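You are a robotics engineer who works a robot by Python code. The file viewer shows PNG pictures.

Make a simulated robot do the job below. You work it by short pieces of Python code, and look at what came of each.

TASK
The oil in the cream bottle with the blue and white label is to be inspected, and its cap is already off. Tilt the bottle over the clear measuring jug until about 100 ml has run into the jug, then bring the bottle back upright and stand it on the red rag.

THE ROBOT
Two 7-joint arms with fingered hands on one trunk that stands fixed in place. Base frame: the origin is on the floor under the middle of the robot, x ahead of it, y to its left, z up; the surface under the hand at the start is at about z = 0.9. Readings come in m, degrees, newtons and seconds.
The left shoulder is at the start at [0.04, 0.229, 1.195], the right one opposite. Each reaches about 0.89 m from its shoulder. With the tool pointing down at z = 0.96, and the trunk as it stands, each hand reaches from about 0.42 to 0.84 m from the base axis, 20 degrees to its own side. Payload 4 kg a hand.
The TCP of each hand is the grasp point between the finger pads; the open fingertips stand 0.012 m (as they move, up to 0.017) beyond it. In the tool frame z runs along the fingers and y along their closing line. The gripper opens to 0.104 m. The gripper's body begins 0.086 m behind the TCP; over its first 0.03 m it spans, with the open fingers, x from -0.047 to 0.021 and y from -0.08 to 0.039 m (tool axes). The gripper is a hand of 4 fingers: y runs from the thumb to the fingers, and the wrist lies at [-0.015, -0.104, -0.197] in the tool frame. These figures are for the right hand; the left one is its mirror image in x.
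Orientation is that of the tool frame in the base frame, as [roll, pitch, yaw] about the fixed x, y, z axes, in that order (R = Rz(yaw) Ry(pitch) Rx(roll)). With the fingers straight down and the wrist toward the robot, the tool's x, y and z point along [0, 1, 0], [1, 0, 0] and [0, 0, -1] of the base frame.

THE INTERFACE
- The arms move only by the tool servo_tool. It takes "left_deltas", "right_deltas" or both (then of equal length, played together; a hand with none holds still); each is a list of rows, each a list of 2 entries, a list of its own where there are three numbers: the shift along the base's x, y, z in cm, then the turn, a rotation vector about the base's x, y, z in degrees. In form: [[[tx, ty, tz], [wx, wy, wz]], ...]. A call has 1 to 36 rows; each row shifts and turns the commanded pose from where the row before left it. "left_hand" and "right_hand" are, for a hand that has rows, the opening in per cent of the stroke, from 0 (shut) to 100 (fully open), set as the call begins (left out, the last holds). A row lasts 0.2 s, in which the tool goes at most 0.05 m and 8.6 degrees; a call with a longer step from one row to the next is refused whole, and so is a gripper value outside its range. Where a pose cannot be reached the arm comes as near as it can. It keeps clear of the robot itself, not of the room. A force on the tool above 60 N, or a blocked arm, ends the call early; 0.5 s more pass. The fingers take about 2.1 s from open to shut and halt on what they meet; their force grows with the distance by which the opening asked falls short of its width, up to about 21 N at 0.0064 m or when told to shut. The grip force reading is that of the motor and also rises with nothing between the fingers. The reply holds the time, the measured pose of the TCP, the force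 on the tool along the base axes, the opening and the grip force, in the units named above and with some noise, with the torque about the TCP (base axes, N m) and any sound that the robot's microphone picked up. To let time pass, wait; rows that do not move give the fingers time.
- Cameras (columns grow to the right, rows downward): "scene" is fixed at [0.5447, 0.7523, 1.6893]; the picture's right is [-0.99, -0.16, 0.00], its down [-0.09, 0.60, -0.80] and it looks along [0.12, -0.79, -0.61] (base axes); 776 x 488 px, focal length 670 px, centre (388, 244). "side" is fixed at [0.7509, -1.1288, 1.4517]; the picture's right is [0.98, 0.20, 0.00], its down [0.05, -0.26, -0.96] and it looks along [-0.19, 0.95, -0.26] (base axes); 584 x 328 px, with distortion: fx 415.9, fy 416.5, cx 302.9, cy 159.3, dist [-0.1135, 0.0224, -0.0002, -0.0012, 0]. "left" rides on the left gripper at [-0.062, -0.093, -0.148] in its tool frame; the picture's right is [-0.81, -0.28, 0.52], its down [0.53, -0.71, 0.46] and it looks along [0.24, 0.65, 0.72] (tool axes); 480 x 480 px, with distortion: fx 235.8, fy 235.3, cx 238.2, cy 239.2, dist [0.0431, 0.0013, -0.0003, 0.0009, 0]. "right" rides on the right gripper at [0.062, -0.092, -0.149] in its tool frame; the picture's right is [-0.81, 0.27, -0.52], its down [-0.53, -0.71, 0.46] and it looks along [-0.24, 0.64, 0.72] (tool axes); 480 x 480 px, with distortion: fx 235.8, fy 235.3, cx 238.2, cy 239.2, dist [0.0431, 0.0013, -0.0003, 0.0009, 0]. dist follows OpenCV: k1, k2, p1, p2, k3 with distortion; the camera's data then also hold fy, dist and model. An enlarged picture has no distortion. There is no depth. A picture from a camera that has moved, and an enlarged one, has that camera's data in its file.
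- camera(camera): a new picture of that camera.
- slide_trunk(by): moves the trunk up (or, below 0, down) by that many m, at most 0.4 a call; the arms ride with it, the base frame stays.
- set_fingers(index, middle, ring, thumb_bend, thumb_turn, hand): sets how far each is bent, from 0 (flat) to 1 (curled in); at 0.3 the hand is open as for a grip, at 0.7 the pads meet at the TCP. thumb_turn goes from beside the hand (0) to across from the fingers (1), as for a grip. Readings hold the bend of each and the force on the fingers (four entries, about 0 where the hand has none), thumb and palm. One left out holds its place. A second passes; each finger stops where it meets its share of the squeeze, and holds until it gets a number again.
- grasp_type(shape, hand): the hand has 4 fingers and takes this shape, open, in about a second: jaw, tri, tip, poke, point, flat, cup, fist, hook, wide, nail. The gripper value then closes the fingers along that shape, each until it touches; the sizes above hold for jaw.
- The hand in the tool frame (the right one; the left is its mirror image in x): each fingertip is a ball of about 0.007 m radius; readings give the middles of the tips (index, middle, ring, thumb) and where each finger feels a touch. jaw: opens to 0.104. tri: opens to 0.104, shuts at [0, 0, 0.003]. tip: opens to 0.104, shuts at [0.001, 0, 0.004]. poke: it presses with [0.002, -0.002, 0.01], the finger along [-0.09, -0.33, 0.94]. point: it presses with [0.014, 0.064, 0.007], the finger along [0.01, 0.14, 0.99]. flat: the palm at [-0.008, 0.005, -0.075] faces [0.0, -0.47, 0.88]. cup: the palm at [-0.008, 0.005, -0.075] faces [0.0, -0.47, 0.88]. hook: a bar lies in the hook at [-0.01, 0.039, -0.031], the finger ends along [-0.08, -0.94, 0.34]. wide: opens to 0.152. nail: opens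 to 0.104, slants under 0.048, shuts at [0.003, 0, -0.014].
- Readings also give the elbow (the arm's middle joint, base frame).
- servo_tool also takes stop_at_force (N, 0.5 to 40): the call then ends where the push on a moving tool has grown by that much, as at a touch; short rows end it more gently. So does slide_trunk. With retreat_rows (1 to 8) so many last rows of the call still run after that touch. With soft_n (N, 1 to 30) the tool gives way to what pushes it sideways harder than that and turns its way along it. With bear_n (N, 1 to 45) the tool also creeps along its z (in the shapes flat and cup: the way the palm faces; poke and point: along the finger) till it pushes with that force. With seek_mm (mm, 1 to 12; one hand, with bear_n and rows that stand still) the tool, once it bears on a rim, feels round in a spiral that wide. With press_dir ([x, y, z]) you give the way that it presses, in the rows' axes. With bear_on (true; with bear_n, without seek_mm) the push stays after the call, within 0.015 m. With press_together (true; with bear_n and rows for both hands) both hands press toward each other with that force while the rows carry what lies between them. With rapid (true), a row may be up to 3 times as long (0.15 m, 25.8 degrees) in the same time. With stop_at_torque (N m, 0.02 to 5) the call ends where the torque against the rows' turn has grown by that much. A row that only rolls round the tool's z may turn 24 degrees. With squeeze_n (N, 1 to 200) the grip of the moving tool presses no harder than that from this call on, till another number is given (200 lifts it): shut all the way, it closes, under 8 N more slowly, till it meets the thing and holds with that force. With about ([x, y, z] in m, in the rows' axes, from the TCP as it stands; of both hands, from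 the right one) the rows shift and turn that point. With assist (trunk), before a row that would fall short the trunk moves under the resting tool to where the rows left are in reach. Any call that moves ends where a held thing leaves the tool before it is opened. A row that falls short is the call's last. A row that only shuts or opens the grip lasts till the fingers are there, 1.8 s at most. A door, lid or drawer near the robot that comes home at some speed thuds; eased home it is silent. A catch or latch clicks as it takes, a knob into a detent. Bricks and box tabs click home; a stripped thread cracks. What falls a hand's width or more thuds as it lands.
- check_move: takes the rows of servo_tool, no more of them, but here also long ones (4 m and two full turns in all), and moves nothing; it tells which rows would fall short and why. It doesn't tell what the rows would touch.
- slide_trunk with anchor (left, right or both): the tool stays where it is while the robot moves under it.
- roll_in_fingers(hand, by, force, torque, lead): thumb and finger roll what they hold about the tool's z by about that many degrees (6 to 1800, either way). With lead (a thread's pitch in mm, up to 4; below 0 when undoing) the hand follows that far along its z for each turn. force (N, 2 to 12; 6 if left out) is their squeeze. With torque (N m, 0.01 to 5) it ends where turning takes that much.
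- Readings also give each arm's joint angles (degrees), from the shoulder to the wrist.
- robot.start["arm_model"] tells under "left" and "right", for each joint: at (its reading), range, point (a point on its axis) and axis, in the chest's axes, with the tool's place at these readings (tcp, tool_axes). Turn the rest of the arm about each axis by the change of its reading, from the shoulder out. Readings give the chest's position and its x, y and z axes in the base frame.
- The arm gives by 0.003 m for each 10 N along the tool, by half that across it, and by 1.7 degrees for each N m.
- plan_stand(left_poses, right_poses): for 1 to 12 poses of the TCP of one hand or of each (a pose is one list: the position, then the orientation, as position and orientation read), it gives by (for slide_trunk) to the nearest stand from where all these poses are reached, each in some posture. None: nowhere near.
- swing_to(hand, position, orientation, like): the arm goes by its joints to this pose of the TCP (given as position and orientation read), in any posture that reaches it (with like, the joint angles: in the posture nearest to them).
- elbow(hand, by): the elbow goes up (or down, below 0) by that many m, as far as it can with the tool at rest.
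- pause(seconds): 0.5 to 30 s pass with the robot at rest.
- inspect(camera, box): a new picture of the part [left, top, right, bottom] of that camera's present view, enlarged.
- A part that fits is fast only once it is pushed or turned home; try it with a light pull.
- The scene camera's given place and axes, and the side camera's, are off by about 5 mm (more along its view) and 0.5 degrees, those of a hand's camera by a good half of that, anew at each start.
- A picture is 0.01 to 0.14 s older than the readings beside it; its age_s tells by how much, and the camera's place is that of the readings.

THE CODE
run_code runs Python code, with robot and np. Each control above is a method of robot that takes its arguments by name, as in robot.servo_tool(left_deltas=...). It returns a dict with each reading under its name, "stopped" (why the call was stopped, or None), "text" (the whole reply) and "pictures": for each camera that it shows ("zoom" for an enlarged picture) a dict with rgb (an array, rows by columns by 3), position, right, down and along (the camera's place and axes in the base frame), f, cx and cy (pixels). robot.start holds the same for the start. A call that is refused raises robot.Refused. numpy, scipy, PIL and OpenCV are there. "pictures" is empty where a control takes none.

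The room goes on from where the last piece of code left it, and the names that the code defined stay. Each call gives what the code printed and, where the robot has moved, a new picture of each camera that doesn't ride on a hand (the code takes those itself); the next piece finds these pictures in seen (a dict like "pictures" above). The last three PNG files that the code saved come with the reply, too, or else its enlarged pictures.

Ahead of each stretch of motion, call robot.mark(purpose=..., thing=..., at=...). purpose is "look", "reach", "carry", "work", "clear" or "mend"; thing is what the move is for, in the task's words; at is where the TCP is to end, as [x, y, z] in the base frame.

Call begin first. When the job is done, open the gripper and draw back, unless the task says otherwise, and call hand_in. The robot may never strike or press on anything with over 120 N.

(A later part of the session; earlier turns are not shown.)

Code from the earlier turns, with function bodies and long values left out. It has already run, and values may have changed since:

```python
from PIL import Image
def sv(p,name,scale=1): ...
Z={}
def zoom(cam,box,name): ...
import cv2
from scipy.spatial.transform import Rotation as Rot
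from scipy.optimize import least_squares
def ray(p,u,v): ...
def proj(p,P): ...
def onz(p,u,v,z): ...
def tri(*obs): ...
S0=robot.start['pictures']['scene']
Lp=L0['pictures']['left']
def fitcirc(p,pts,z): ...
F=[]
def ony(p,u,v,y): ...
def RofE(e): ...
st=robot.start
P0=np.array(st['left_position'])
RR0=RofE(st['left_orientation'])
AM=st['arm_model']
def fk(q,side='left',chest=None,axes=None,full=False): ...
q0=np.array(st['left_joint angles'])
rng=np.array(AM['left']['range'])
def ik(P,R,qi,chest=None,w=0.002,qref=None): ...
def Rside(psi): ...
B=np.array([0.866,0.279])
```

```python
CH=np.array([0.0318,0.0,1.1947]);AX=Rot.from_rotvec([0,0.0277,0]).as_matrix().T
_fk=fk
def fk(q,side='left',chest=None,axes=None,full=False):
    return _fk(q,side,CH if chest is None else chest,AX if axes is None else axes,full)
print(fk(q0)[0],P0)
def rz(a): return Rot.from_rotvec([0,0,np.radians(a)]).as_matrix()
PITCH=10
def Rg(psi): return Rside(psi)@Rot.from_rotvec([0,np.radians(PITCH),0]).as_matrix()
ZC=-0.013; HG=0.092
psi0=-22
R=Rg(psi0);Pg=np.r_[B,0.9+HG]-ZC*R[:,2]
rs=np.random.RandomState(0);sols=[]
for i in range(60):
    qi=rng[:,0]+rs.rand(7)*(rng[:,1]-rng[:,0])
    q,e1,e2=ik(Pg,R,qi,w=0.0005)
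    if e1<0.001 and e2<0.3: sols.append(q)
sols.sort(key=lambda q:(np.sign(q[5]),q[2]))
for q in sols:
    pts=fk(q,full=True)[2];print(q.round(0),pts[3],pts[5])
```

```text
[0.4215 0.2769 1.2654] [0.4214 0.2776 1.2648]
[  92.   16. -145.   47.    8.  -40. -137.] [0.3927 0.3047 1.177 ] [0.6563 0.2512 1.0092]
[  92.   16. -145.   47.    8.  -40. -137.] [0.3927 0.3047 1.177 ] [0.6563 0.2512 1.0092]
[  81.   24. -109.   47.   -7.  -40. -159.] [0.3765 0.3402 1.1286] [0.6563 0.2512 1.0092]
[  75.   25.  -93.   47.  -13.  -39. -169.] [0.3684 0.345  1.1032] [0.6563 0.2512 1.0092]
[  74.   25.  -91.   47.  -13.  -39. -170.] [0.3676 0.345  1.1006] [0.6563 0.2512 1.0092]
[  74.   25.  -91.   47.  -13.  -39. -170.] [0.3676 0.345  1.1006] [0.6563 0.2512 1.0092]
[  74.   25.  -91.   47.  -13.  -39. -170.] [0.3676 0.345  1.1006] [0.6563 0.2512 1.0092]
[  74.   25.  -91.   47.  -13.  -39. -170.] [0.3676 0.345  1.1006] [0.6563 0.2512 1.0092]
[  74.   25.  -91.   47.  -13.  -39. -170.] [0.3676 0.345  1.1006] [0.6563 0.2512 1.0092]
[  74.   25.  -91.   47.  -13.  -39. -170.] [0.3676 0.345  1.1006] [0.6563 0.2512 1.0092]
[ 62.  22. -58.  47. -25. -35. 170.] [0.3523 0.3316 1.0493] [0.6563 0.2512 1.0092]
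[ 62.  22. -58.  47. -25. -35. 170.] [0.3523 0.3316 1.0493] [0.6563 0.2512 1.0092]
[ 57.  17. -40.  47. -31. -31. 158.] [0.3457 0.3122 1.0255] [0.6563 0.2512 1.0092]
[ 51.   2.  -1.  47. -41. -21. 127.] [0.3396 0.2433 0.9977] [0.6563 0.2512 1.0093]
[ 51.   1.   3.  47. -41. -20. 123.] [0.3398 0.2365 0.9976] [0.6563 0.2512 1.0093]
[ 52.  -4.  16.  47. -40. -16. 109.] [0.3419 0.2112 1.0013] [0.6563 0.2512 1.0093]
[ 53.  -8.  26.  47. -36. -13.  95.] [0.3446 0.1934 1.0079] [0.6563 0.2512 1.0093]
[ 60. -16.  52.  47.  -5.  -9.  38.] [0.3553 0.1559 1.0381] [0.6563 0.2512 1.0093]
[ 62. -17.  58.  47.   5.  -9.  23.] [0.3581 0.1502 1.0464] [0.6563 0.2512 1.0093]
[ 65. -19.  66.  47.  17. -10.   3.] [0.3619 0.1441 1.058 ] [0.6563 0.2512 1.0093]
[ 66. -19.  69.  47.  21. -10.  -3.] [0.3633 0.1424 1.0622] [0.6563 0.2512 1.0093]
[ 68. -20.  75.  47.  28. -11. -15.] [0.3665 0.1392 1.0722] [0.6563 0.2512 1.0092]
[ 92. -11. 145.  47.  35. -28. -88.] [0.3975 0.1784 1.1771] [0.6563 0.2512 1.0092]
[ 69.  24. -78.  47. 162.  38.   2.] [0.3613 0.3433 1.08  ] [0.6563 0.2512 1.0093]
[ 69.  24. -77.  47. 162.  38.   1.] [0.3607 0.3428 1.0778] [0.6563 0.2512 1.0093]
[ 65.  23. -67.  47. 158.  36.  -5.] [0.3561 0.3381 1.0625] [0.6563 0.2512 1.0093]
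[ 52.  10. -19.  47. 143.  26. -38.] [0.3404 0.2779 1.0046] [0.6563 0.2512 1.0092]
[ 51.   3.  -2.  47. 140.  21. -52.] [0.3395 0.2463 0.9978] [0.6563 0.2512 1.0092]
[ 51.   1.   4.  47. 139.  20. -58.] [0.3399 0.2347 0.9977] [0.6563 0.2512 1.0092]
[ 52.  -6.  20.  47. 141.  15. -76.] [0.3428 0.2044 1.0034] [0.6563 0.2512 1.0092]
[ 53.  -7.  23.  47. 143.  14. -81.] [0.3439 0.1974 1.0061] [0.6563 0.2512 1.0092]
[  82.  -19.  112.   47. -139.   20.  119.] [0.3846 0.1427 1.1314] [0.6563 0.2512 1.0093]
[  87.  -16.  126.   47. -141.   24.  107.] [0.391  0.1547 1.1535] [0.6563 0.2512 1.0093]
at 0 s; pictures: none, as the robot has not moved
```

```python
J=np.array([0.606,0.0]);RAG=np.array([0.457,-0.107])
HB=0.197
def rv(a,deg): a=np.array(a,float); return Rot.from_rotvec(a/np.linalg.norm(a)*np.radians(deg)).as_matrix()
def hd(a): return np.array([np.cos(np.radians(a)),np.sin(np.radians(a)),0])
# bottle base centre in tool frame
Rg0=Rg(0); b_t=Rg0.T@np.array([0,0,-HG])+np.array([0,0,ZC]); u_t=Rg0.T@np.array([0,0,1.])
def pourpose(th,alpha,psi,lip):
    R=rv(hd(alpha+90),th)@Rg(psi)
    u=R@u_t; n=rv(hd(alpha+90),th)@hd(alpha)
    base=lip-0.014*n-HB*u
    return base-R@b_t,R
def upright(xy,zb,psi):
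    R=Rg(psi);return np.r_[xy,zb]-R@b_t,R
def interp(A,Bp,n):
    w=Rot.from_matrix(Bp[1]@A[1].T).as_rotvec()
    return [(A[0]+s*(Bp[0]-A[0]),Rot.from_rotvec(s*w).as_matrix()@A[1]) for s in np.linspace(0,1,n+1)[1:]]
def track(q,poses,pr=1,lam=0.02):
    out=[]
    mid=rng.mean(1);half=(rng[:,1]-rng[:,0])/2
    for P,R in poses:
        qi=q.copy()
        def f(q):
            p,r=fk(q)
            return np.r_[(p-P)*30,3*Rot.from_matrix(r@R.T).as_rotvec(),0.03*np.radians(q-qi),lam*((q-mid)/half)**7]
        s=least_squares(f,np.clip(qi,rng[:,0]+1.01,rng[:,1]-1.01),bounds=(rng[:,0]+1,rng[:,1]-1));q=s.x
        out.append((q,np.linalg.norm(s.fun[:3])/30,np.degrees(np.linalg.norm(s.fun[3:6]))/3))
    return out
def job(psi0,alpha,psiP,psiR):
    g=upright(B,0.9,psi0)
    pre=(g[0]-0.15*hd(psi0)+[0,0,0.07],g[1])
    lip=np.r_[J,1.10]-0.015*hd(alpha)
    K=[('pre',pre),('grasp',g),('lift',upright(B+[-0.08,0],0.96,psi0)),('up',upright([0.62,0.17],0.97,psiP)),('t45',pourpose(45,alpha,psiP,lip+[0,0,0.02])),('t95',pourpose(95,alpha,psiP,lip-[0,0,0.02])),('t45',pourpose(45,alpha,psiP,lip+[0,0,0.02])),('up',upright([0.52,0.12],0.97,psiP-15)),('rag',upright(RAG,0.9,psiR))]
    return K
for name,qs in [('A+',[62,22,-58,47,-25,-35,165]),('A-',[81,24,-109,47,-7,-40,-159]),('B',[69,24,-78,47,160,38,2])]:
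  for psi0 in (-22,-35):
    K=job(psi0,-90,-35,-75)
    q,_,_=ik(*K[1][1],np.array(qs,float))
    o=track(q,interp(K[1][1],K[0][1],5));print(name,psi0,'pre',o[-1][0].round(0),fk(o[-1][0],full=True)[2][3])
    q=o[-1][0]
    for (n0,a),(n1,b) in zip(K[:-1],K[1:]):
        o=track(q,interp(a,b,6));q=o[-1][0];pts=fk(q,full=True)[2]
        print('   ',n1,q.round(0),round(max(x[1] for x in o),4),round(max(x[2] for x in o),1),pts[3].round(2),pts[5].round(2))
```

```text
A+ -22 pre [ 38.  40. -31.  97. -10. -52. 142.] [0.2422 0.4396 0.9936]
    grasp [ 53.  12. -23.  47. -36. -27. 146.] 0.0 0.0 [0.34 0.29 1.01] [0.66 0.25 1.01]
    lift [ 41.  18. -20.  83. -19. -46. 127.] 0.0 0.0 [0.29 0.33 0.96] [0.58 0.25 1.07]
    up [ 22.  21. -23. 122. -14. -61. 121.] 0.0 0.0 [0.2  0.34 0.9 ] [0.41 0.19 1.08]
    t45 [ 32.  21. -43. 121. -31. -75.  92.] 0.0 0.0 [0.25 0.33 0.93] [0.4  0.1  1.08]
    t95 [ 48.  29. -55. 123. -28. -83.  53.] 0.0 0.0 [0.3  0.37 0.99] [0.4  0.1  1.12]
    t45 [ 31.  20. -42. 121. -31. -74.  91.] 0.0 0.0 [0.24 0.33 0.92] [0.4  0.1  1.08]
    up [ 10.  25. -22. 138.  -4. -59. 113.] 0.0 0.0 [0.14 0.36 0.89] [0.32 0.19 1.08]
    rag [ 12.  11. -47. 124.  -8. -44. 107.] 0.0 0.0 [0.14 0.27 0.86] [0.31 0.04 1.01]
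A+ -35 pre [ 46.  52. -42.  89.   5. -31. 143.] [0.2338 0.4866 1.0481]
    grasp [ 55.  19. -34.  46. -10. -15. 133.] 0.0 0.0 [0.34 0.33 1.02] [0.66 0.3  1.01]
    lift [ 44.  31. -31.  82.  -0. -35. 127.] 0.0 0.0 [0.28 0.4  0.99] [0.58 0.3  1.07]
    up [ 25.  27. -28. 122. -14. -63. 128.] 0.0 0.0 [0.21 0.37 0.92] [0.41 0.19 1.08]
    t45 [ 36.  25. -48. 121. -29. -78.  97.] 0.0 0.0 [0.26 0.35 0.94] [0.4  0.1  1.08]
    t95 [ 52.  31. -60. 123. -26. -85.  57.] 0.0 0.0 [0.31 0.38 1.01] [0.4  0.1  1.12]
    t45 [ 34.  23. -46. 121. -30. -77.  95.] 0.0 0.0 [0.25 0.34 0.94] [0.4  0.1  1.08]
    up [ 13.  30. -26. 138.  -5. -59. 120.] 0.0 0.0 [0.15 0.39 0.9 ] [0.32 0.19 1.08]
    rag [ 15.  13. -50. 124. -10. -45. 113.] 0.0 0.0 [0.16 0.29 0.87] [0.31 0.04 1.01]
A- -22 pre [ 103.   50. -127.   97.   -3.  -59. -158.] [0.2942 0.4774 1.227 ]
    grasp [  86.   21. -123.   47.   -1.  -41. -151.] 0.0 0.0 [0.38 0.33 1.15] [0.66 0.25 1.01]
    lift [ 100.   36. -127.   83.    2.  -57. -155.] 0.0 0.0 [0.35 0.41 1.22] [0.58 0.25 1.07]
    up [ 105.   43. -130.  122.   -5.  -77. -156.] 0.0 0.0 [0.32 0.45 1.24] [0.41 0.19 1.08]
    t45 [ 119.   11. -146.  120.   17.  -93. -171.] 0.0016 4.7 [0.37 0.28 1.34] [0.39 0.09 1.08]
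    t95 [ 125.   -1. -146.  119.   39. -107. -171.] 0.0224 48.4 [0.36 0.2  1.36] [0.38 0.04 1.09]
    t45 [ 119.   11. -146.  120.   17.  -93. -171.] 0.0184 41.1 [0.37 0.28 1.34] [0.39 0.09 1.08]
    up [ 107.   46. -135.  138.  -16.  -77. -157.] 0.0 0.0 [0.31 0.46 1.25] [0.32 0.19 1.08]
    rag [  94.   14. -130.  124.  -22.  -76. -153.] 0.0 0.0 [0.4  0.29 1.19] [0.31 0.04 1.01]
A- -35 pre [ 100.   56. -123.   89.  -18.  -35. -153.] [0.2687 0.5009 1.2115]
    grasp [  83.   26. -117.   46.  -23.  -26. -140.] 0.0 0.0 [0.37 0.36 1.14] [0.66 0.3  1.01]
    lift [  98.   42. -125.   82.  -11.  -41. -151.] 0.0 0.0 [0.33 0.44 1.21] [0.58 0.3  1.07]
    up [ 105.   43. -129.  122.   -5.  -77. -157.] 0.0 0.0 [0.32 0.45 1.24] [0.41 0.19 1.08]
    t45 [ 119.   11. -146.  120.   17.  -93. -171.] 0.0016 4.7 [0.37 0.28 1.34] [0.39 0.09 1.08]
    t95 [ 125.   -1. -146.  119.   39. -107. -171.] 0.0224 48.4 [0.36 0.2  1.36] [0.38 0.04 1.09]
    t45 [ 119.   11. -146.  120.   17.  -93. -171.] 0.0184 41.1 [0.37 0.28 1.34] [0.39 0.09 1.08]
    up [ 107.   46. -135.  138.  -16.  -77. -157.] 0.0 0.0 [0.31 0.46 1.25] [0.32 0.19 1.08]
    rag [  94.   14. -130.  124.  -22.  -76. -153.] 0.0 0.0 [0.4  0.29 1.19] [0.31 0.04 1.01]
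B -22 pre [ 32.  28. -17.  97. 163.  50. -49.] [0.239  0.3851 0.9465]
    grasp [ 52.   7. -12.  47. 141.  24. -43.] 0.0005 1.9 [0.34 0.27 1.  ] [0.66 0.25 1.01]
    lift [ 39.  12. -11.  83. 160.  44. -63.] 0.0 0.0 [0.29 0.29 0.95] [0.58 0.25 1.07]
    up [ 27.  30. -33. 122. 163.  64. -46.] 0.0004 1.5 [0.21 0.39 0.93] [0.41 0.19 1.07]
    t45 [ 33.  21. -44. 121. 150.  75. -87.] 0.0 0.0 [0.25 0.33 0.93] [0.4  0.1  1.08]
    t95 [  41.   24.  -47.  123.  149.   79. -134.] 0.0 0.0 [0.28 0.35 0.96] [0.4  0.1  1.12]
    t45 [  22.    8.  -30.  121.  146.   66. -103.] 0.0 0.0 [0.21 0.26 0.89] [0.4  0.1  1.08]
    up [  76.   57. -100.  138.  163.   71.    0.] 0.0006 1.8 [0.26 0.5  1.14] [0.32 0.19 1.08]
    rag [  68.   26. -104.  124.  155.   64.   -2.] 0.0 0.0 [0.35 0.35 1.06] [0.31 0.04 1.01]
B -35 pre [  97.   57. -118.   89.  163.   35.   24.] [0.2655 0.5038 1.2021]
    grasp [  81.   27. -109.   46.  156.   25.   34.] 0.0 0.0 [0.37 0.36 1.13] [0.66 0.3  1.01]
    lift [  99.   41. -129.   81.  163.   41.   36.] 0.0006 2.7 [0.33 0.44 1.22] [0.58 0.31 1.06]
    up [ 27.  31. -33. 122. 163.  64. -45.] 0.0011 4.2 [0.21 0.39 0.93] [0.41 0.19 1.07]
    t45 [ 33.  21. -44. 121. 150.  75. -87.] 0.0 0.0 [0.25 0.33 0.93] [0.4  0.1  1.08]
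    t95 [  41.   24.  -48.  123.  149.   79. -134.] 0.0 0.0 [0.28 0.35 0.96] [0.4  0.1  1.12]
    t45 [  23.    8.  -30.  121.  146.   66. -103.] 0.0 0.0 [0.21 0.26 0.89] [0.4  0.1  1.08]
    up [  76.   57. -100.  138.  163.   71.    0.] 0.0006 1.8 [0.26 0.5  1.14] [0.32 0.19 1.08]
    rag [  68.   26. -104.  124.  155.   64.   -2.] 0.0 0.0 [0.35 0.35 1.06] [0.31 0.04 1.01]
at 0 s; pictures: none, as the robot has not moved
```

```python
PITCH=15
Rg0=Rg(0); b_t=Rg0.T@np.array([0,0,-HG])+np.array([0,0,ZC]); u_t=Rg0.T@np.array([0,0,1.])
psi0=-20
G=upright(B,0.9,psi0);print(G)
Ppre=np.array([0.715,0.315,1.085])
def elbow_family(P,R,q3s):
    out=[]
    for q3 in q3s:
        def f(x):
            q=np.r_[x[:2],q3,x[2:]];p,r=fk(q)
            return np.r_[(p-P)*10,Rot.from_matrix(r@R.T).as_rotvec()]
        s=least_squares(f,[50,35,80,-10,-45,140.]);q=np.r_[s.x[:2],q3,s.x[2:]]
        pts=fk(q,full=True)[2];print(q.round(0),pts[3].round(3),pts[5].round(3),round(s.cost,6));out.append(q)
    return out
qa=elbow_family(Ppre,G[1],[-20,-30,-40,-50,-60,-70]);print()
elbow_family(*G,[0,-20,-40,-50,-60,-70]);print()
elbow_family(G[0]-0.06*hd(psi0)+[0,0,0.02],G[1],[0,-20,-40,-50,-60,-70])
qpre=qa[3]
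for s in np.linspace(0,1,11):
    q=q0+s*(qpre-q0);p,r,pts=fk(q,full=True);print(round(s,1),p.round(3),'z',r[:,2].round(2),'el',pts[3].round(2),'wr',pts[5].round(2))
Epre=Rot.from_matrix(G[1]).as_euler('xyz',degrees=True);print(Epre)
K=job(psi0,-90,-35,-75)
print(robot.plan_stand(left_poses=[list(k[1][0])+list(Rot.from_matrix(k[1][1]).as_euler('xyz',degrees=True)) for k in K]))
```

```text
(array([0.8778, 0.2747, 0.9886]), array([[-0.2432,  0.342 ,  0.9077],
       [ 0.0885,  0.9397, -0.3304],
       [-0.9659,  0.    , -0.2588]]))
[ 35.  32. -20. 105.  -7. -64. 124.] [0.248 0.402 0.965] [0.497 0.283 1.122] 0.0
[ 40.  40. -30. 105.  -5. -65. 135.] [0.249 0.437 0.998] [0.497 0.283 1.122] 0.0
[ 45.  46. -40. 105.  -4. -66. 143.] [0.251 0.462 1.03 ] [0.497 0.283 1.122] 0.0
[ 52.  50. -50. 105.  -2. -66. 150.] [0.254 0.478 1.059] [0.497 0.283 1.122] 0.0
[ 59.  53. -60. 105.  -0. -67. 157.] [0.257 0.488 1.087] [0.497 0.283 1.122] 0.0
[ 66.  55. -70. 105.   1. -66. 162.] [0.261 0.495 1.112] [0.497 0.283 1.122] 0.0

[ 52.   1.   0.  48. -38. -27. 120.] [0.343 0.237 1.003] [0.659 0.243 1.025] 0.0
[ 54.  10. -20.  48. -31. -33. 135.] [0.345 0.277 1.011] [0.659 0.243 1.025] 0.0
[ 58.  17. -40.  48. -24. -37. 149.] [0.349 0.309 1.031] [0.659 0.243 1.025] 0.0
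[ 61.  19. -50.  48. -20. -38. 155.] [0.353 0.321 1.044] [0.659 0.243 1.025] 0.0
[ 64.  22. -60.  48. -16. -40. 161.] [0.357 0.331 1.058] [0.659 0.243 1.025] 0.0
[ 67.  23. -70.  48. -12. -40. 167.] [0.361 0.338 1.074] [0.659 0.243 1.025] 0.0

[ 41.   4.   0.  73. -23. -38. 106.] [0.3   0.254 0.952] [0.603 0.264 1.045] 0.0
[ 43.  17. -20.  73. -20. -44. 127.] [0.301 0.322 0.969] [0.603 0.264 1.045] 0.0
[ 50.  28. -40.  73. -16. -48. 144.] [0.308 0.372 1.006] [0.603 0.264 1.045] 0.0
[ 54.  32. -50.  73. -13. -49. 151.] [0.313 0.389 1.028] [0.603 0.264 1.045] 0.0
[ 59.  34. -60.  73. -11. -50. 158.] [0.318 0.402 1.05 ] [0.603 0.264 1.045] 0.0
[ 64.  36. -70.  73.  -8. -51. 165.] [0.324 0.411 1.073] [0.603 0.264 1.045] 0.0
0.0 [0.422 0.277 1.265] z [ 0.  0. -1.] el [0.1  0.51 1.39] wr [0.32 0.29 1.46]
0.1 [0.453 0.344 1.263] z [ 0.13 -0.11 -0.99] el [0.08 0.53 1.35] wr [0.32 0.35 1.45]
0.2 [0.479 0.407 1.249] z [ 0.27 -0.18 -0.95] el [0.07 0.55 1.31] wr [0.33 0.4  1.42]
0.3 [0.502 0.459 1.224] z [ 0.39 -0.23 -0.89] el [0.07 0.57 1.27] wr [0.34 0.44 1.38]
0.4 [0.526 0.496 1.191] z [ 0.51 -0.24 -0.83] el [0.08 0.57 1.22] wr [0.36 0.47 1.33]
0.5 [0.553 0.515 1.154] z [ 0.6  -0.25 -0.76] el [0.09 0.57 1.18] wr [0.38 0.48 1.29]
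0.6 [0.584 0.513 1.12 ] z [ 0.69 -0.24 -0.68] el [0.12 0.57 1.14] wr [0.4  0.47 1.24]
0.7 [0.619 0.491 1.092] z [ 0.76 -0.24 -0.6 ] el [0.15 0.55 1.11] wr [0.43 0.44 1.2 ]
0.8 [0.655 0.45  1.076] z [ 0.83 -0.25 -0.51] el [0.18 0.53 1.09] wr [0.46 0.4  1.17]
0.9 [0.689 0.39  1.074] z [ 0.88 -0.27 -0.39] el [0.22 0.51 1.07] wr [0.48 0.35 1.14]
1.0 [0.715 0.315 1.085] z [ 0.91 -0.33 -0.26] el [0.25 0.48 1.06] wr [0.5  0.28 1.12]
[180.  75. 160.]
{'stopped': None, 'text': 'by: -0.1', 'by': -0.1, 'pictures': {}}
at 0 s; pictures: scene, side
```

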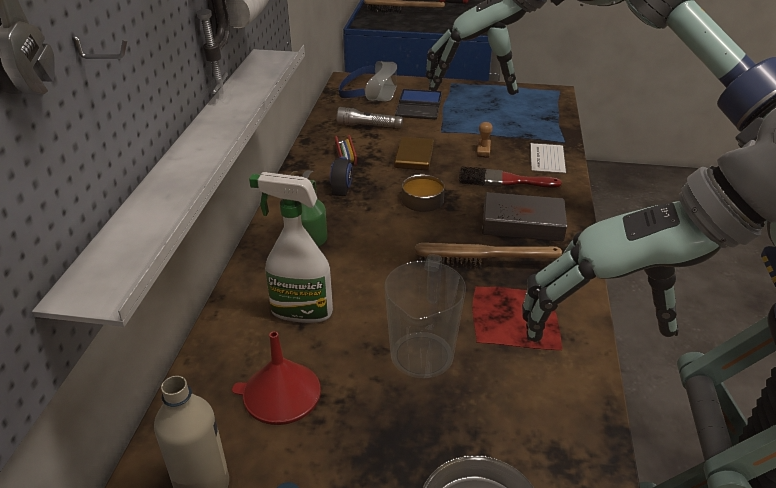

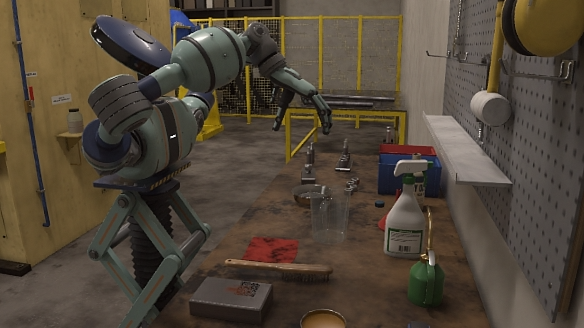

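```python
def pl(p): return [float(x) for x in p[0]]+[float(x) for x in Rot.from_matrix(p[1]).as_euler('xyz',degrees=True)]
for n,p in K:
    print(n,p[0].round(3),robot.plan_stand(left_poses=[pl(p)])['text'])
def rows_to(poses,start):
    rows=[];P,R=start
    for p,r in poses:
        rows.append([[float(x) for x in (p-P)*100],[float(x) for x in np.degrees(Rot.from_matrix(r@R.T).as_rotvec())]]);P,R=p,r
    return rows
print(robot.check_move(left_deltas=rows_to([(Ppre,G[1]),G],(P0,RR0)))['text'])
```

```text
pre [0.737 0.326 1.059] by: 0.0
grasp [0.878 0.275 0.989] by: -0.1
lift [0.798 0.275 1.049] by: -0.1
up [0.63  0.163 1.059] by: 0.0
t45 [0.616 0.096 1.048] by: 0.0
t95 [0.616 0.122 1.096] by: 0.0
t45 [0.616 0.096 1.048] by: 0.0
up [0.528 0.11  1.059] by: 0.0
rag [ 0.46  -0.119  0.989] by: 0.0
left hand would fall short: row 1, 2 (row 1: joint 1, 7 at its end (1 is at the shoulder); short by 0.046 m and 13.0 degrees; another posture of the arm reaches the last pose; with assist the robot looks for a place from which the rows are in reach)
left fingertips at the last pose, as now bent (base frame): [[0.9, 0.328, 0.993], [0.897, 0.33, 0.977], [0.89, 0.334, 0.961], [0.858, 0.218, 0.987]]
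at 0 s; pictures: scene, side
```

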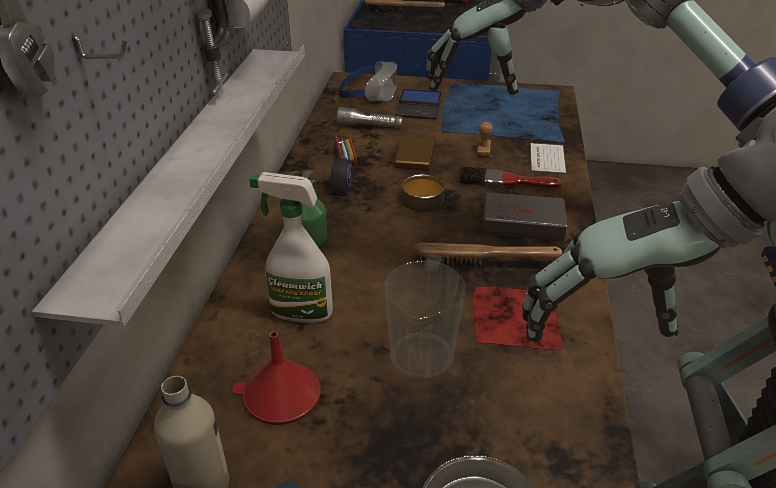

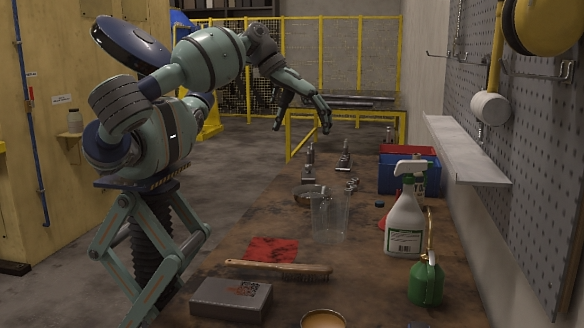

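```python
Ppre=np.array([0.70,0.325,1.11])
qpre=elbow_family(Ppre,G[1],[-55])[0]
def show(r,keys=('position','orientation','ft_force','torque','grip_width','gripper_force','bend','finger forces','joint angles','elbow')):
    print('t',r.get('clock'),'stopped',r['stopped'])
    for k in keys: print('  ',k,r.get('left_'+k))
    print('   chest',r.get('chest position'),r.get('chest axes'))
def cur(r): return np.array(r['left_position']),RofE(r['left_orientation'])
robot.mark(purpose='reach',thing='cream bottle with the blue and white label',at=[float(x) for x in G[0]])
r=robot.swing_to(hand='left',position=[float(x) for x in Ppre],orientation=[180.0,75.0,160.0],like=[float(x) for x in qpre])
print(r['text'])
L1=robot.camera(camera='left')['pictures']['left'];sv(L1,'l.png',2)
```

```text
[ 57.  55. -55. 109.   3. -68. 153.] [0.246 0.498 1.09 ] [0.482 0.293 1.147] 0.0
clock: 4.8
left_position: [0.7001, 0.3252, 1.11]
left_orientation: [-179.6, 74.7, 160.7]
left_ft_force: [-1.1, -0.6, -0.1]
left_torque: [0.02, 0.01, 0.0]
left_grip_width: 0.1036
left_gripper_force: 0.2
left_shape: jaw
left_bend: [0.3, 0.3, 0.3, 0.3, 0.97]
left_finger forces: [0.1, 0.1, 0.0, 0.0, 0.0, 0.0]
left_fingertips: [[-0.0057, 0.0581, 0.002], [0.0114, 0.059, 0.0041], [0.0278, 0.0592, -0.0007], [0.0003, -0.0591, 0.0018]]
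left_joint angles: [64.3, 57.4, -63.8, 109.1, 4.3, -68.5, 157.2]
left_elbow: [0.2337, 0.5012, 1.1144]
right_position: [0.5635, -0.2104, 1.2681]
right_orientation: [-179.9, 0.0, 89.9]
right_ft_force: [0.1, -1.1, 0.5]
right_torque: [0.01, 0.01, -0.02]
right_grip_width: 0.1038
right_gripper_force: 0.1
right_shape: jaw
right_bend: [0.3, 0.3, 0.3, 0.3, 0.97]
right_finger forces: [0.0, 0.0, 0.0, 0.1, 0.0, 0.1]
right_fingertips: [[0.0063, 0.058, 0.0036], [-0.0112, 0.059, 0.004], [-0.0275, 0.0588, 0.0001], [-0.0007, -0.0586, 0.0023]]
right_joint angles: [127.1, 45.1, -93.0, 96.2, -90.9, 86.7, -128.9]
right_elbow: [0.2515, -0.4505, 1.3532]
trunk travel left (down, up): [-0.4, 0.107]
chest position: [0.0173, 0.0008, 1.1938]
chest axes: [[0.9999, 0.0001, -0.0136], [-0.0001, 1.0, 0.0], [0.0136, 0.0, 0.9999]]
at 5 s; pictures: scene, side, l.png
```

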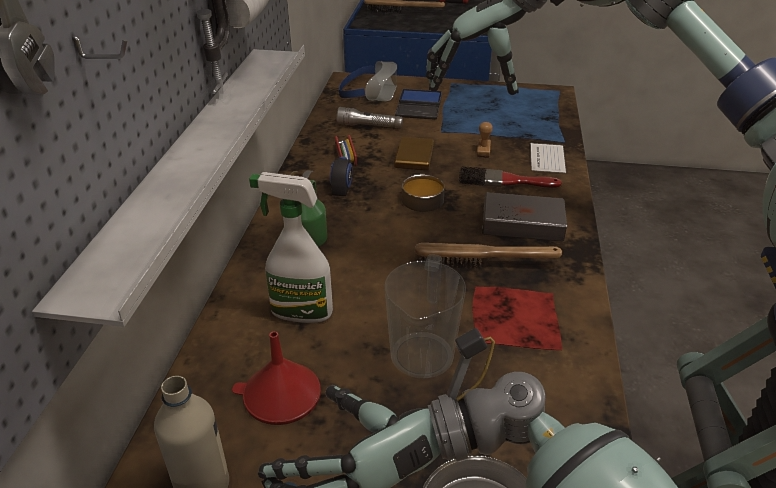

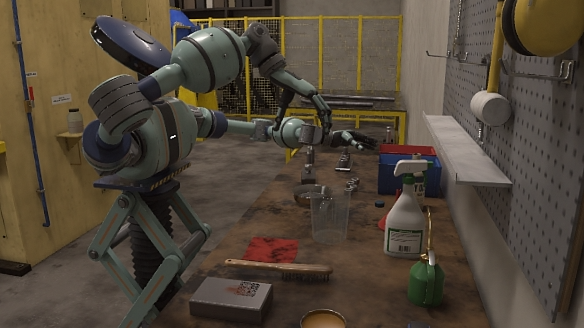

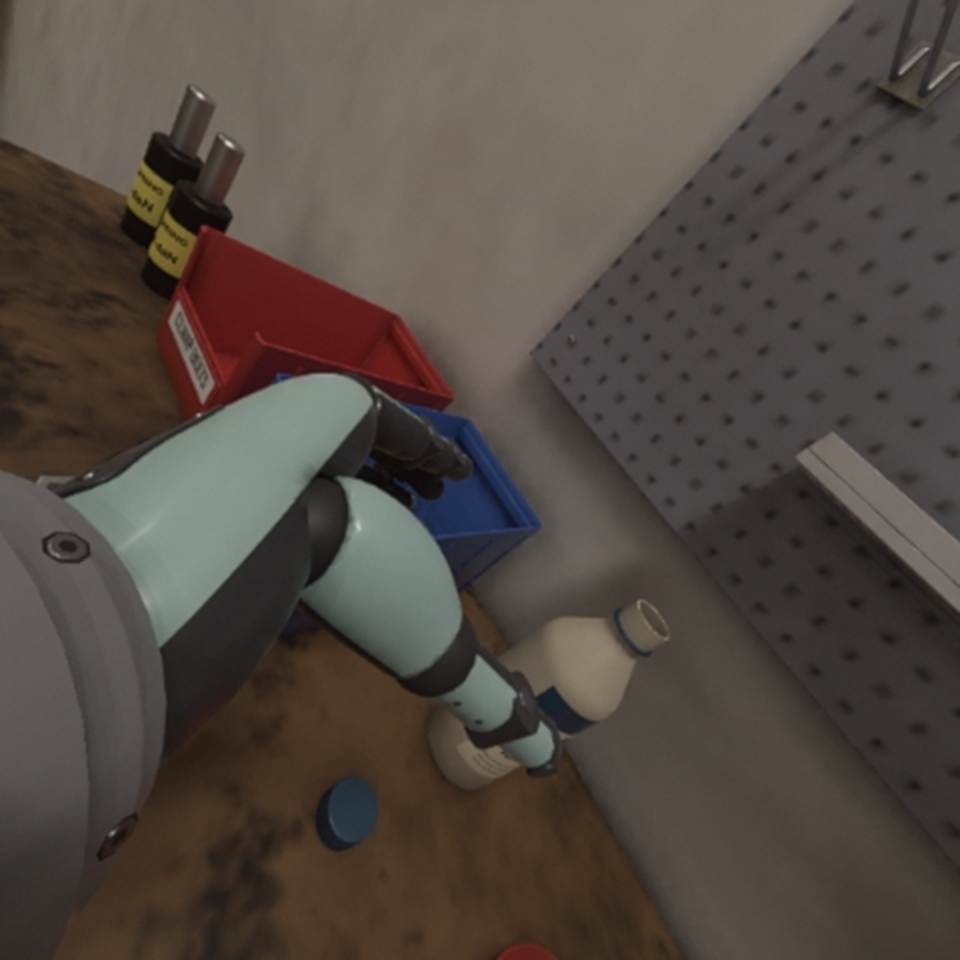

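```python
zoom('left',[205,280,345,410],'lb1')
prof=[(0.0,0.031),(0.004,0.0345),(0.135,0.0345),(0.145,0.0325),(0.175,0.016),(0.179,0.014),(0.197,0.014)]
def overlay(p,name,c,prof,axis=(0,0,1),sc=2,col=(0,255,0),extra=None):
    im=cv2.resize(p['rgb'],None,fx=sc,fy=sc,interpolation=cv2.INTER_CUBIC).copy()
    a=np.array(axis,float);e1=np.cross(a,[1,0.01,0]);e1/=np.linalg.norm(e1);e2=np.cross(a,e1)
    for h,rr in prof:
        t=np.linspace(0,2*np.pi,90)
        P=np.array(c)+h*a+rr*(np.outer(np.cos(t),e1)+np.outer(np.sin(t),e2))
        for u,v in proj(p,P): cv2.circle(im,(int((u+.5)*sc),int((v+.5)*sc)),1,col,-1)
    Image.fromarray(im).save(name)
overlay(Z['lb1'],'o1.png',np.r_[B,0.9],prof)
overlay(Z['lb'],'o2.png',np.r_[B,0.9],prof)
overlay(Z['sb'],'o3.png',np.r_[B,0.9],prof)
```

```text
lb1 (480, 480, 3) {'position': array([0.5493, 0.2798, 1.2089]), 'right': array([ 0.5797, -0.4991,  0.6441]), 'down': array([ 0.0397, -0.7722, -0.6341]), 'along': array([ 0.8139,  0.3931, -0.4278]), 'f': 815.8, 'cx': 114.5, 'cy': -119.7, 'age_s': 0.026}
at 5 s; pictures: o1.png, o2.png, o3.png
```

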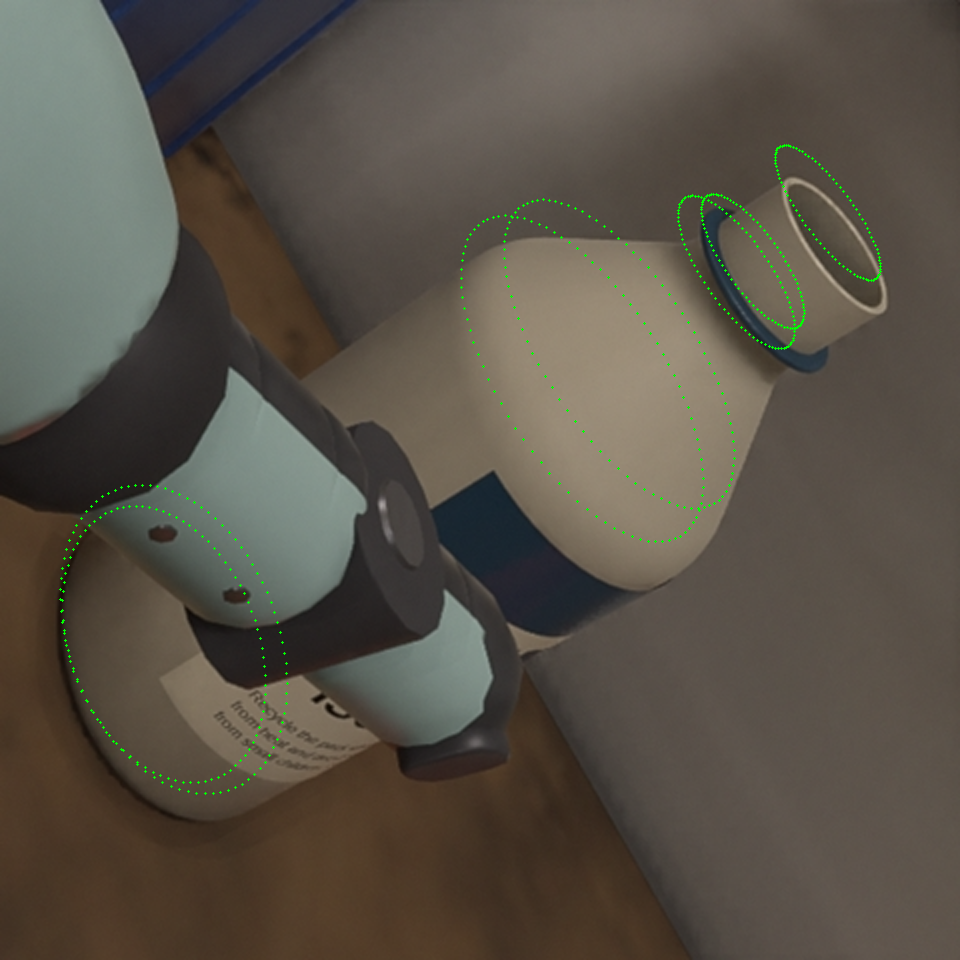

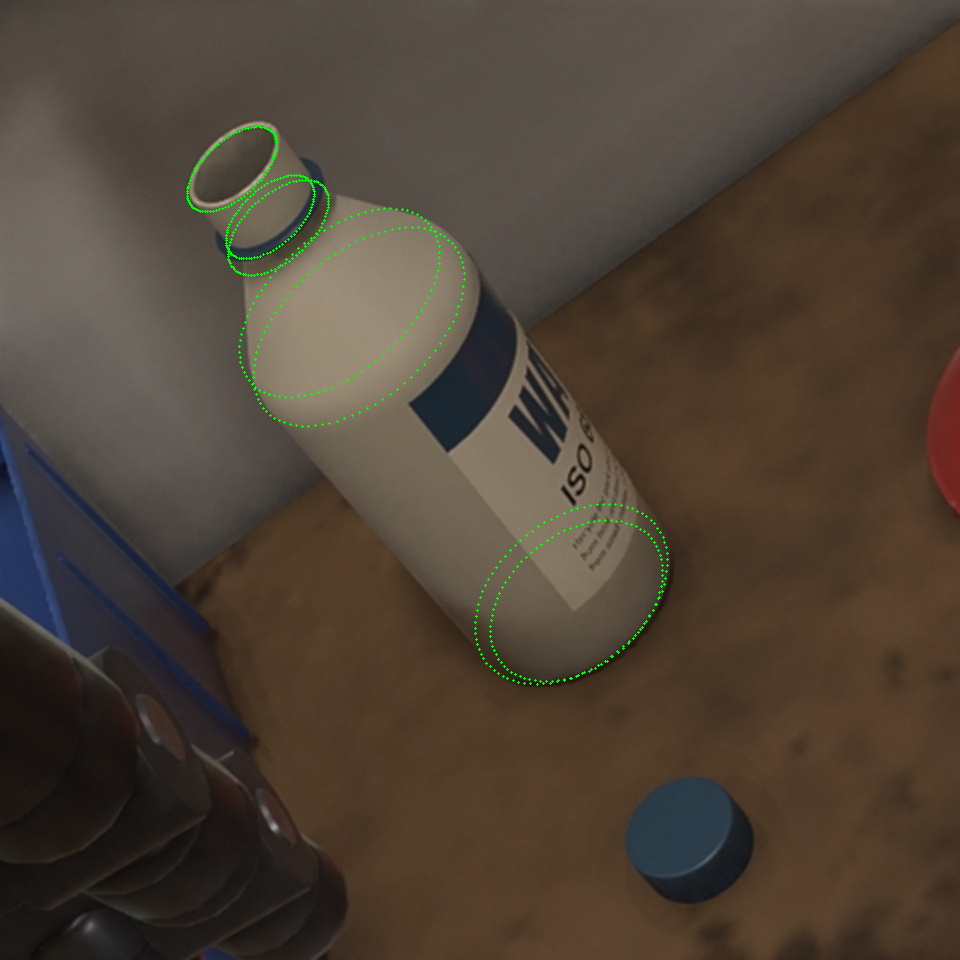

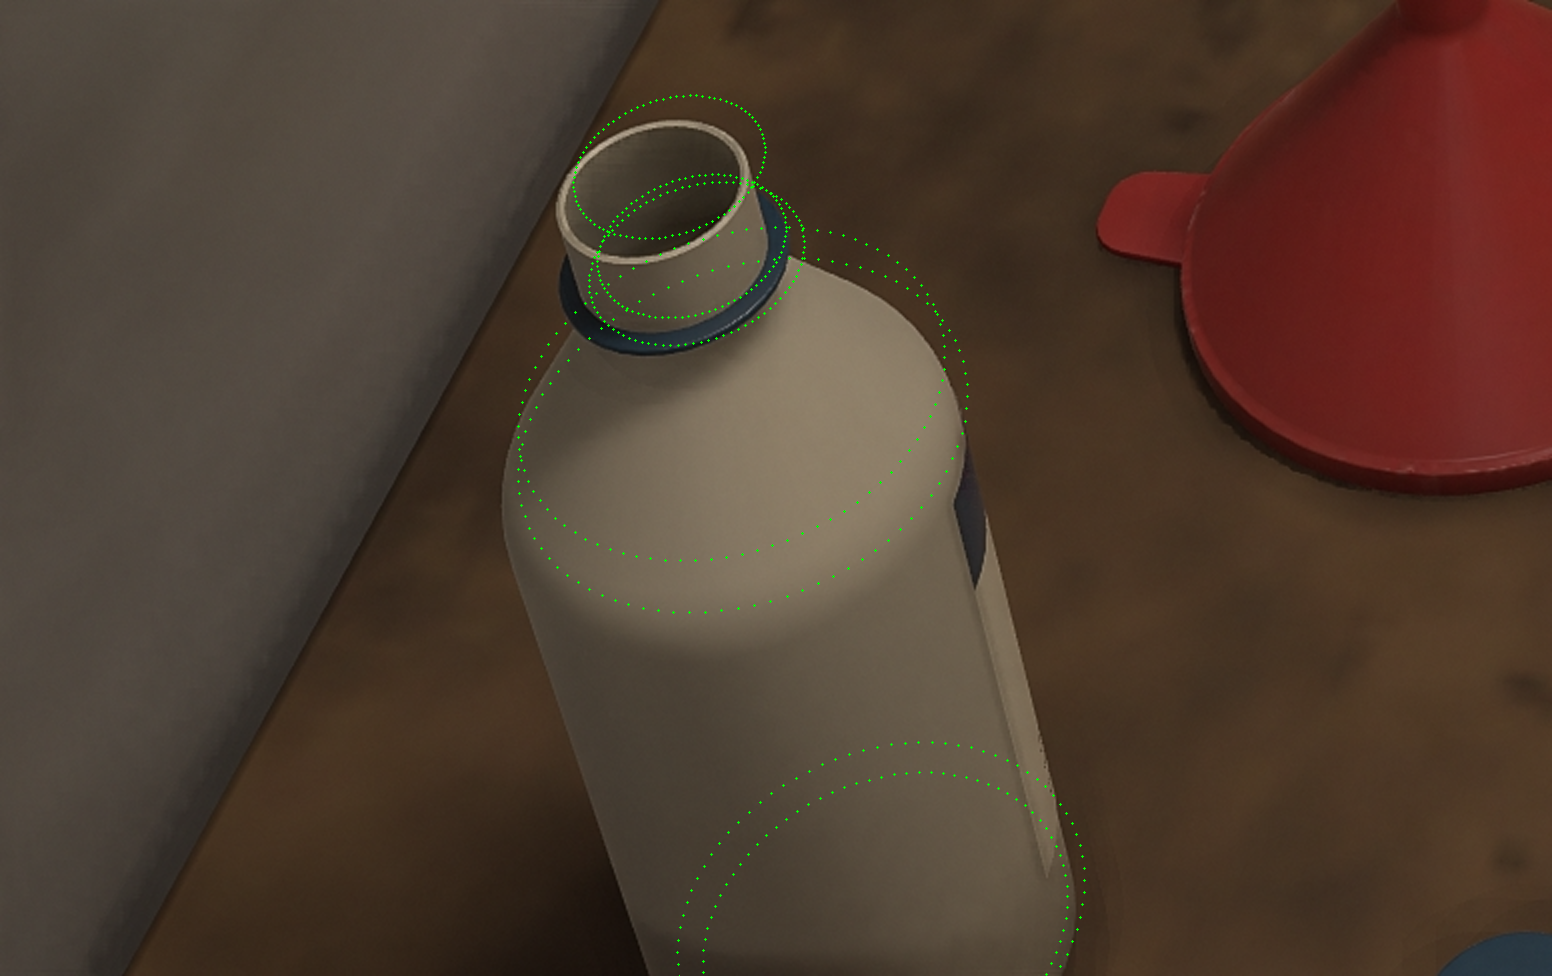

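```python
zoom('left',[380,200,470,290],'l1shelf')
zoom('left',[200,200,320,400],'l1f')
zoom('scene',[245,370,400,488],'s1f')
tips=np.array(r['left_fingertips']);Pc,Rc=cur(r)
TW=Pc+tips@Rc.T
for nm in ('l1f','s1f'):
    p=Z[nm];im=cv2.resize(p['rgb'],None,fx=2,fy=2,interpolation=cv2.INTER_CUBIC).copy()
    for T in TW:
        u,v=proj(p,T)[0];d=(T-p['position'])@p['along']
        cv2.circle(im,(int(2*u+1),int(2*v+1)),int(2*0.007*p['f']/d),(0,255,0),1)
    Image.fromarray(im).save(nm+'.png')
```

```text
l1shelf (480, 480, 3) {'position': array([0.5493, 0.2798, 1.2089]), 'right': array([ 0.5797, -0.4991,  0.6441]), 'down': array([ 0.0397, -0.7722, -0.6341]), 'along': array([ 0.8139,  0.3931, -0.4278]), 'f': 1277.8, 'cx': -740.1, 'cy': 208.9, 'age_s': 0.026}
l1f (480, 480, 3) {'position': array([0.5493, 0.2798, 1.2089]), 'right': array([ 0.5797, -0.4991,  0.6441]), 'down': array([ 0.0397, -0.7722, -0.6341]), 'along': array([ 0.8139,  0.3931, -0.4278]), 'f': 573.8, 'cx': 187.5, 'cy': 95.3, 'age_s': 0.026}
s1f (488, 776, 3) {'position': array([0.5447, 0.7523, 1.6893]), 'right': array([-0.9878, -0.1556,  0.    ]), 'down': array([-0.0942,  0.5979, -0.796 ]), 'along': array([ 0.1239, -0.7863, -0.6053]), 'f': 2772.4, 'cx': 658.9, 'cy': -521.1, 'age_s': 0.028}
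at 5 s; pictures: l1shelf.png, l1f.png, s1f.png
```

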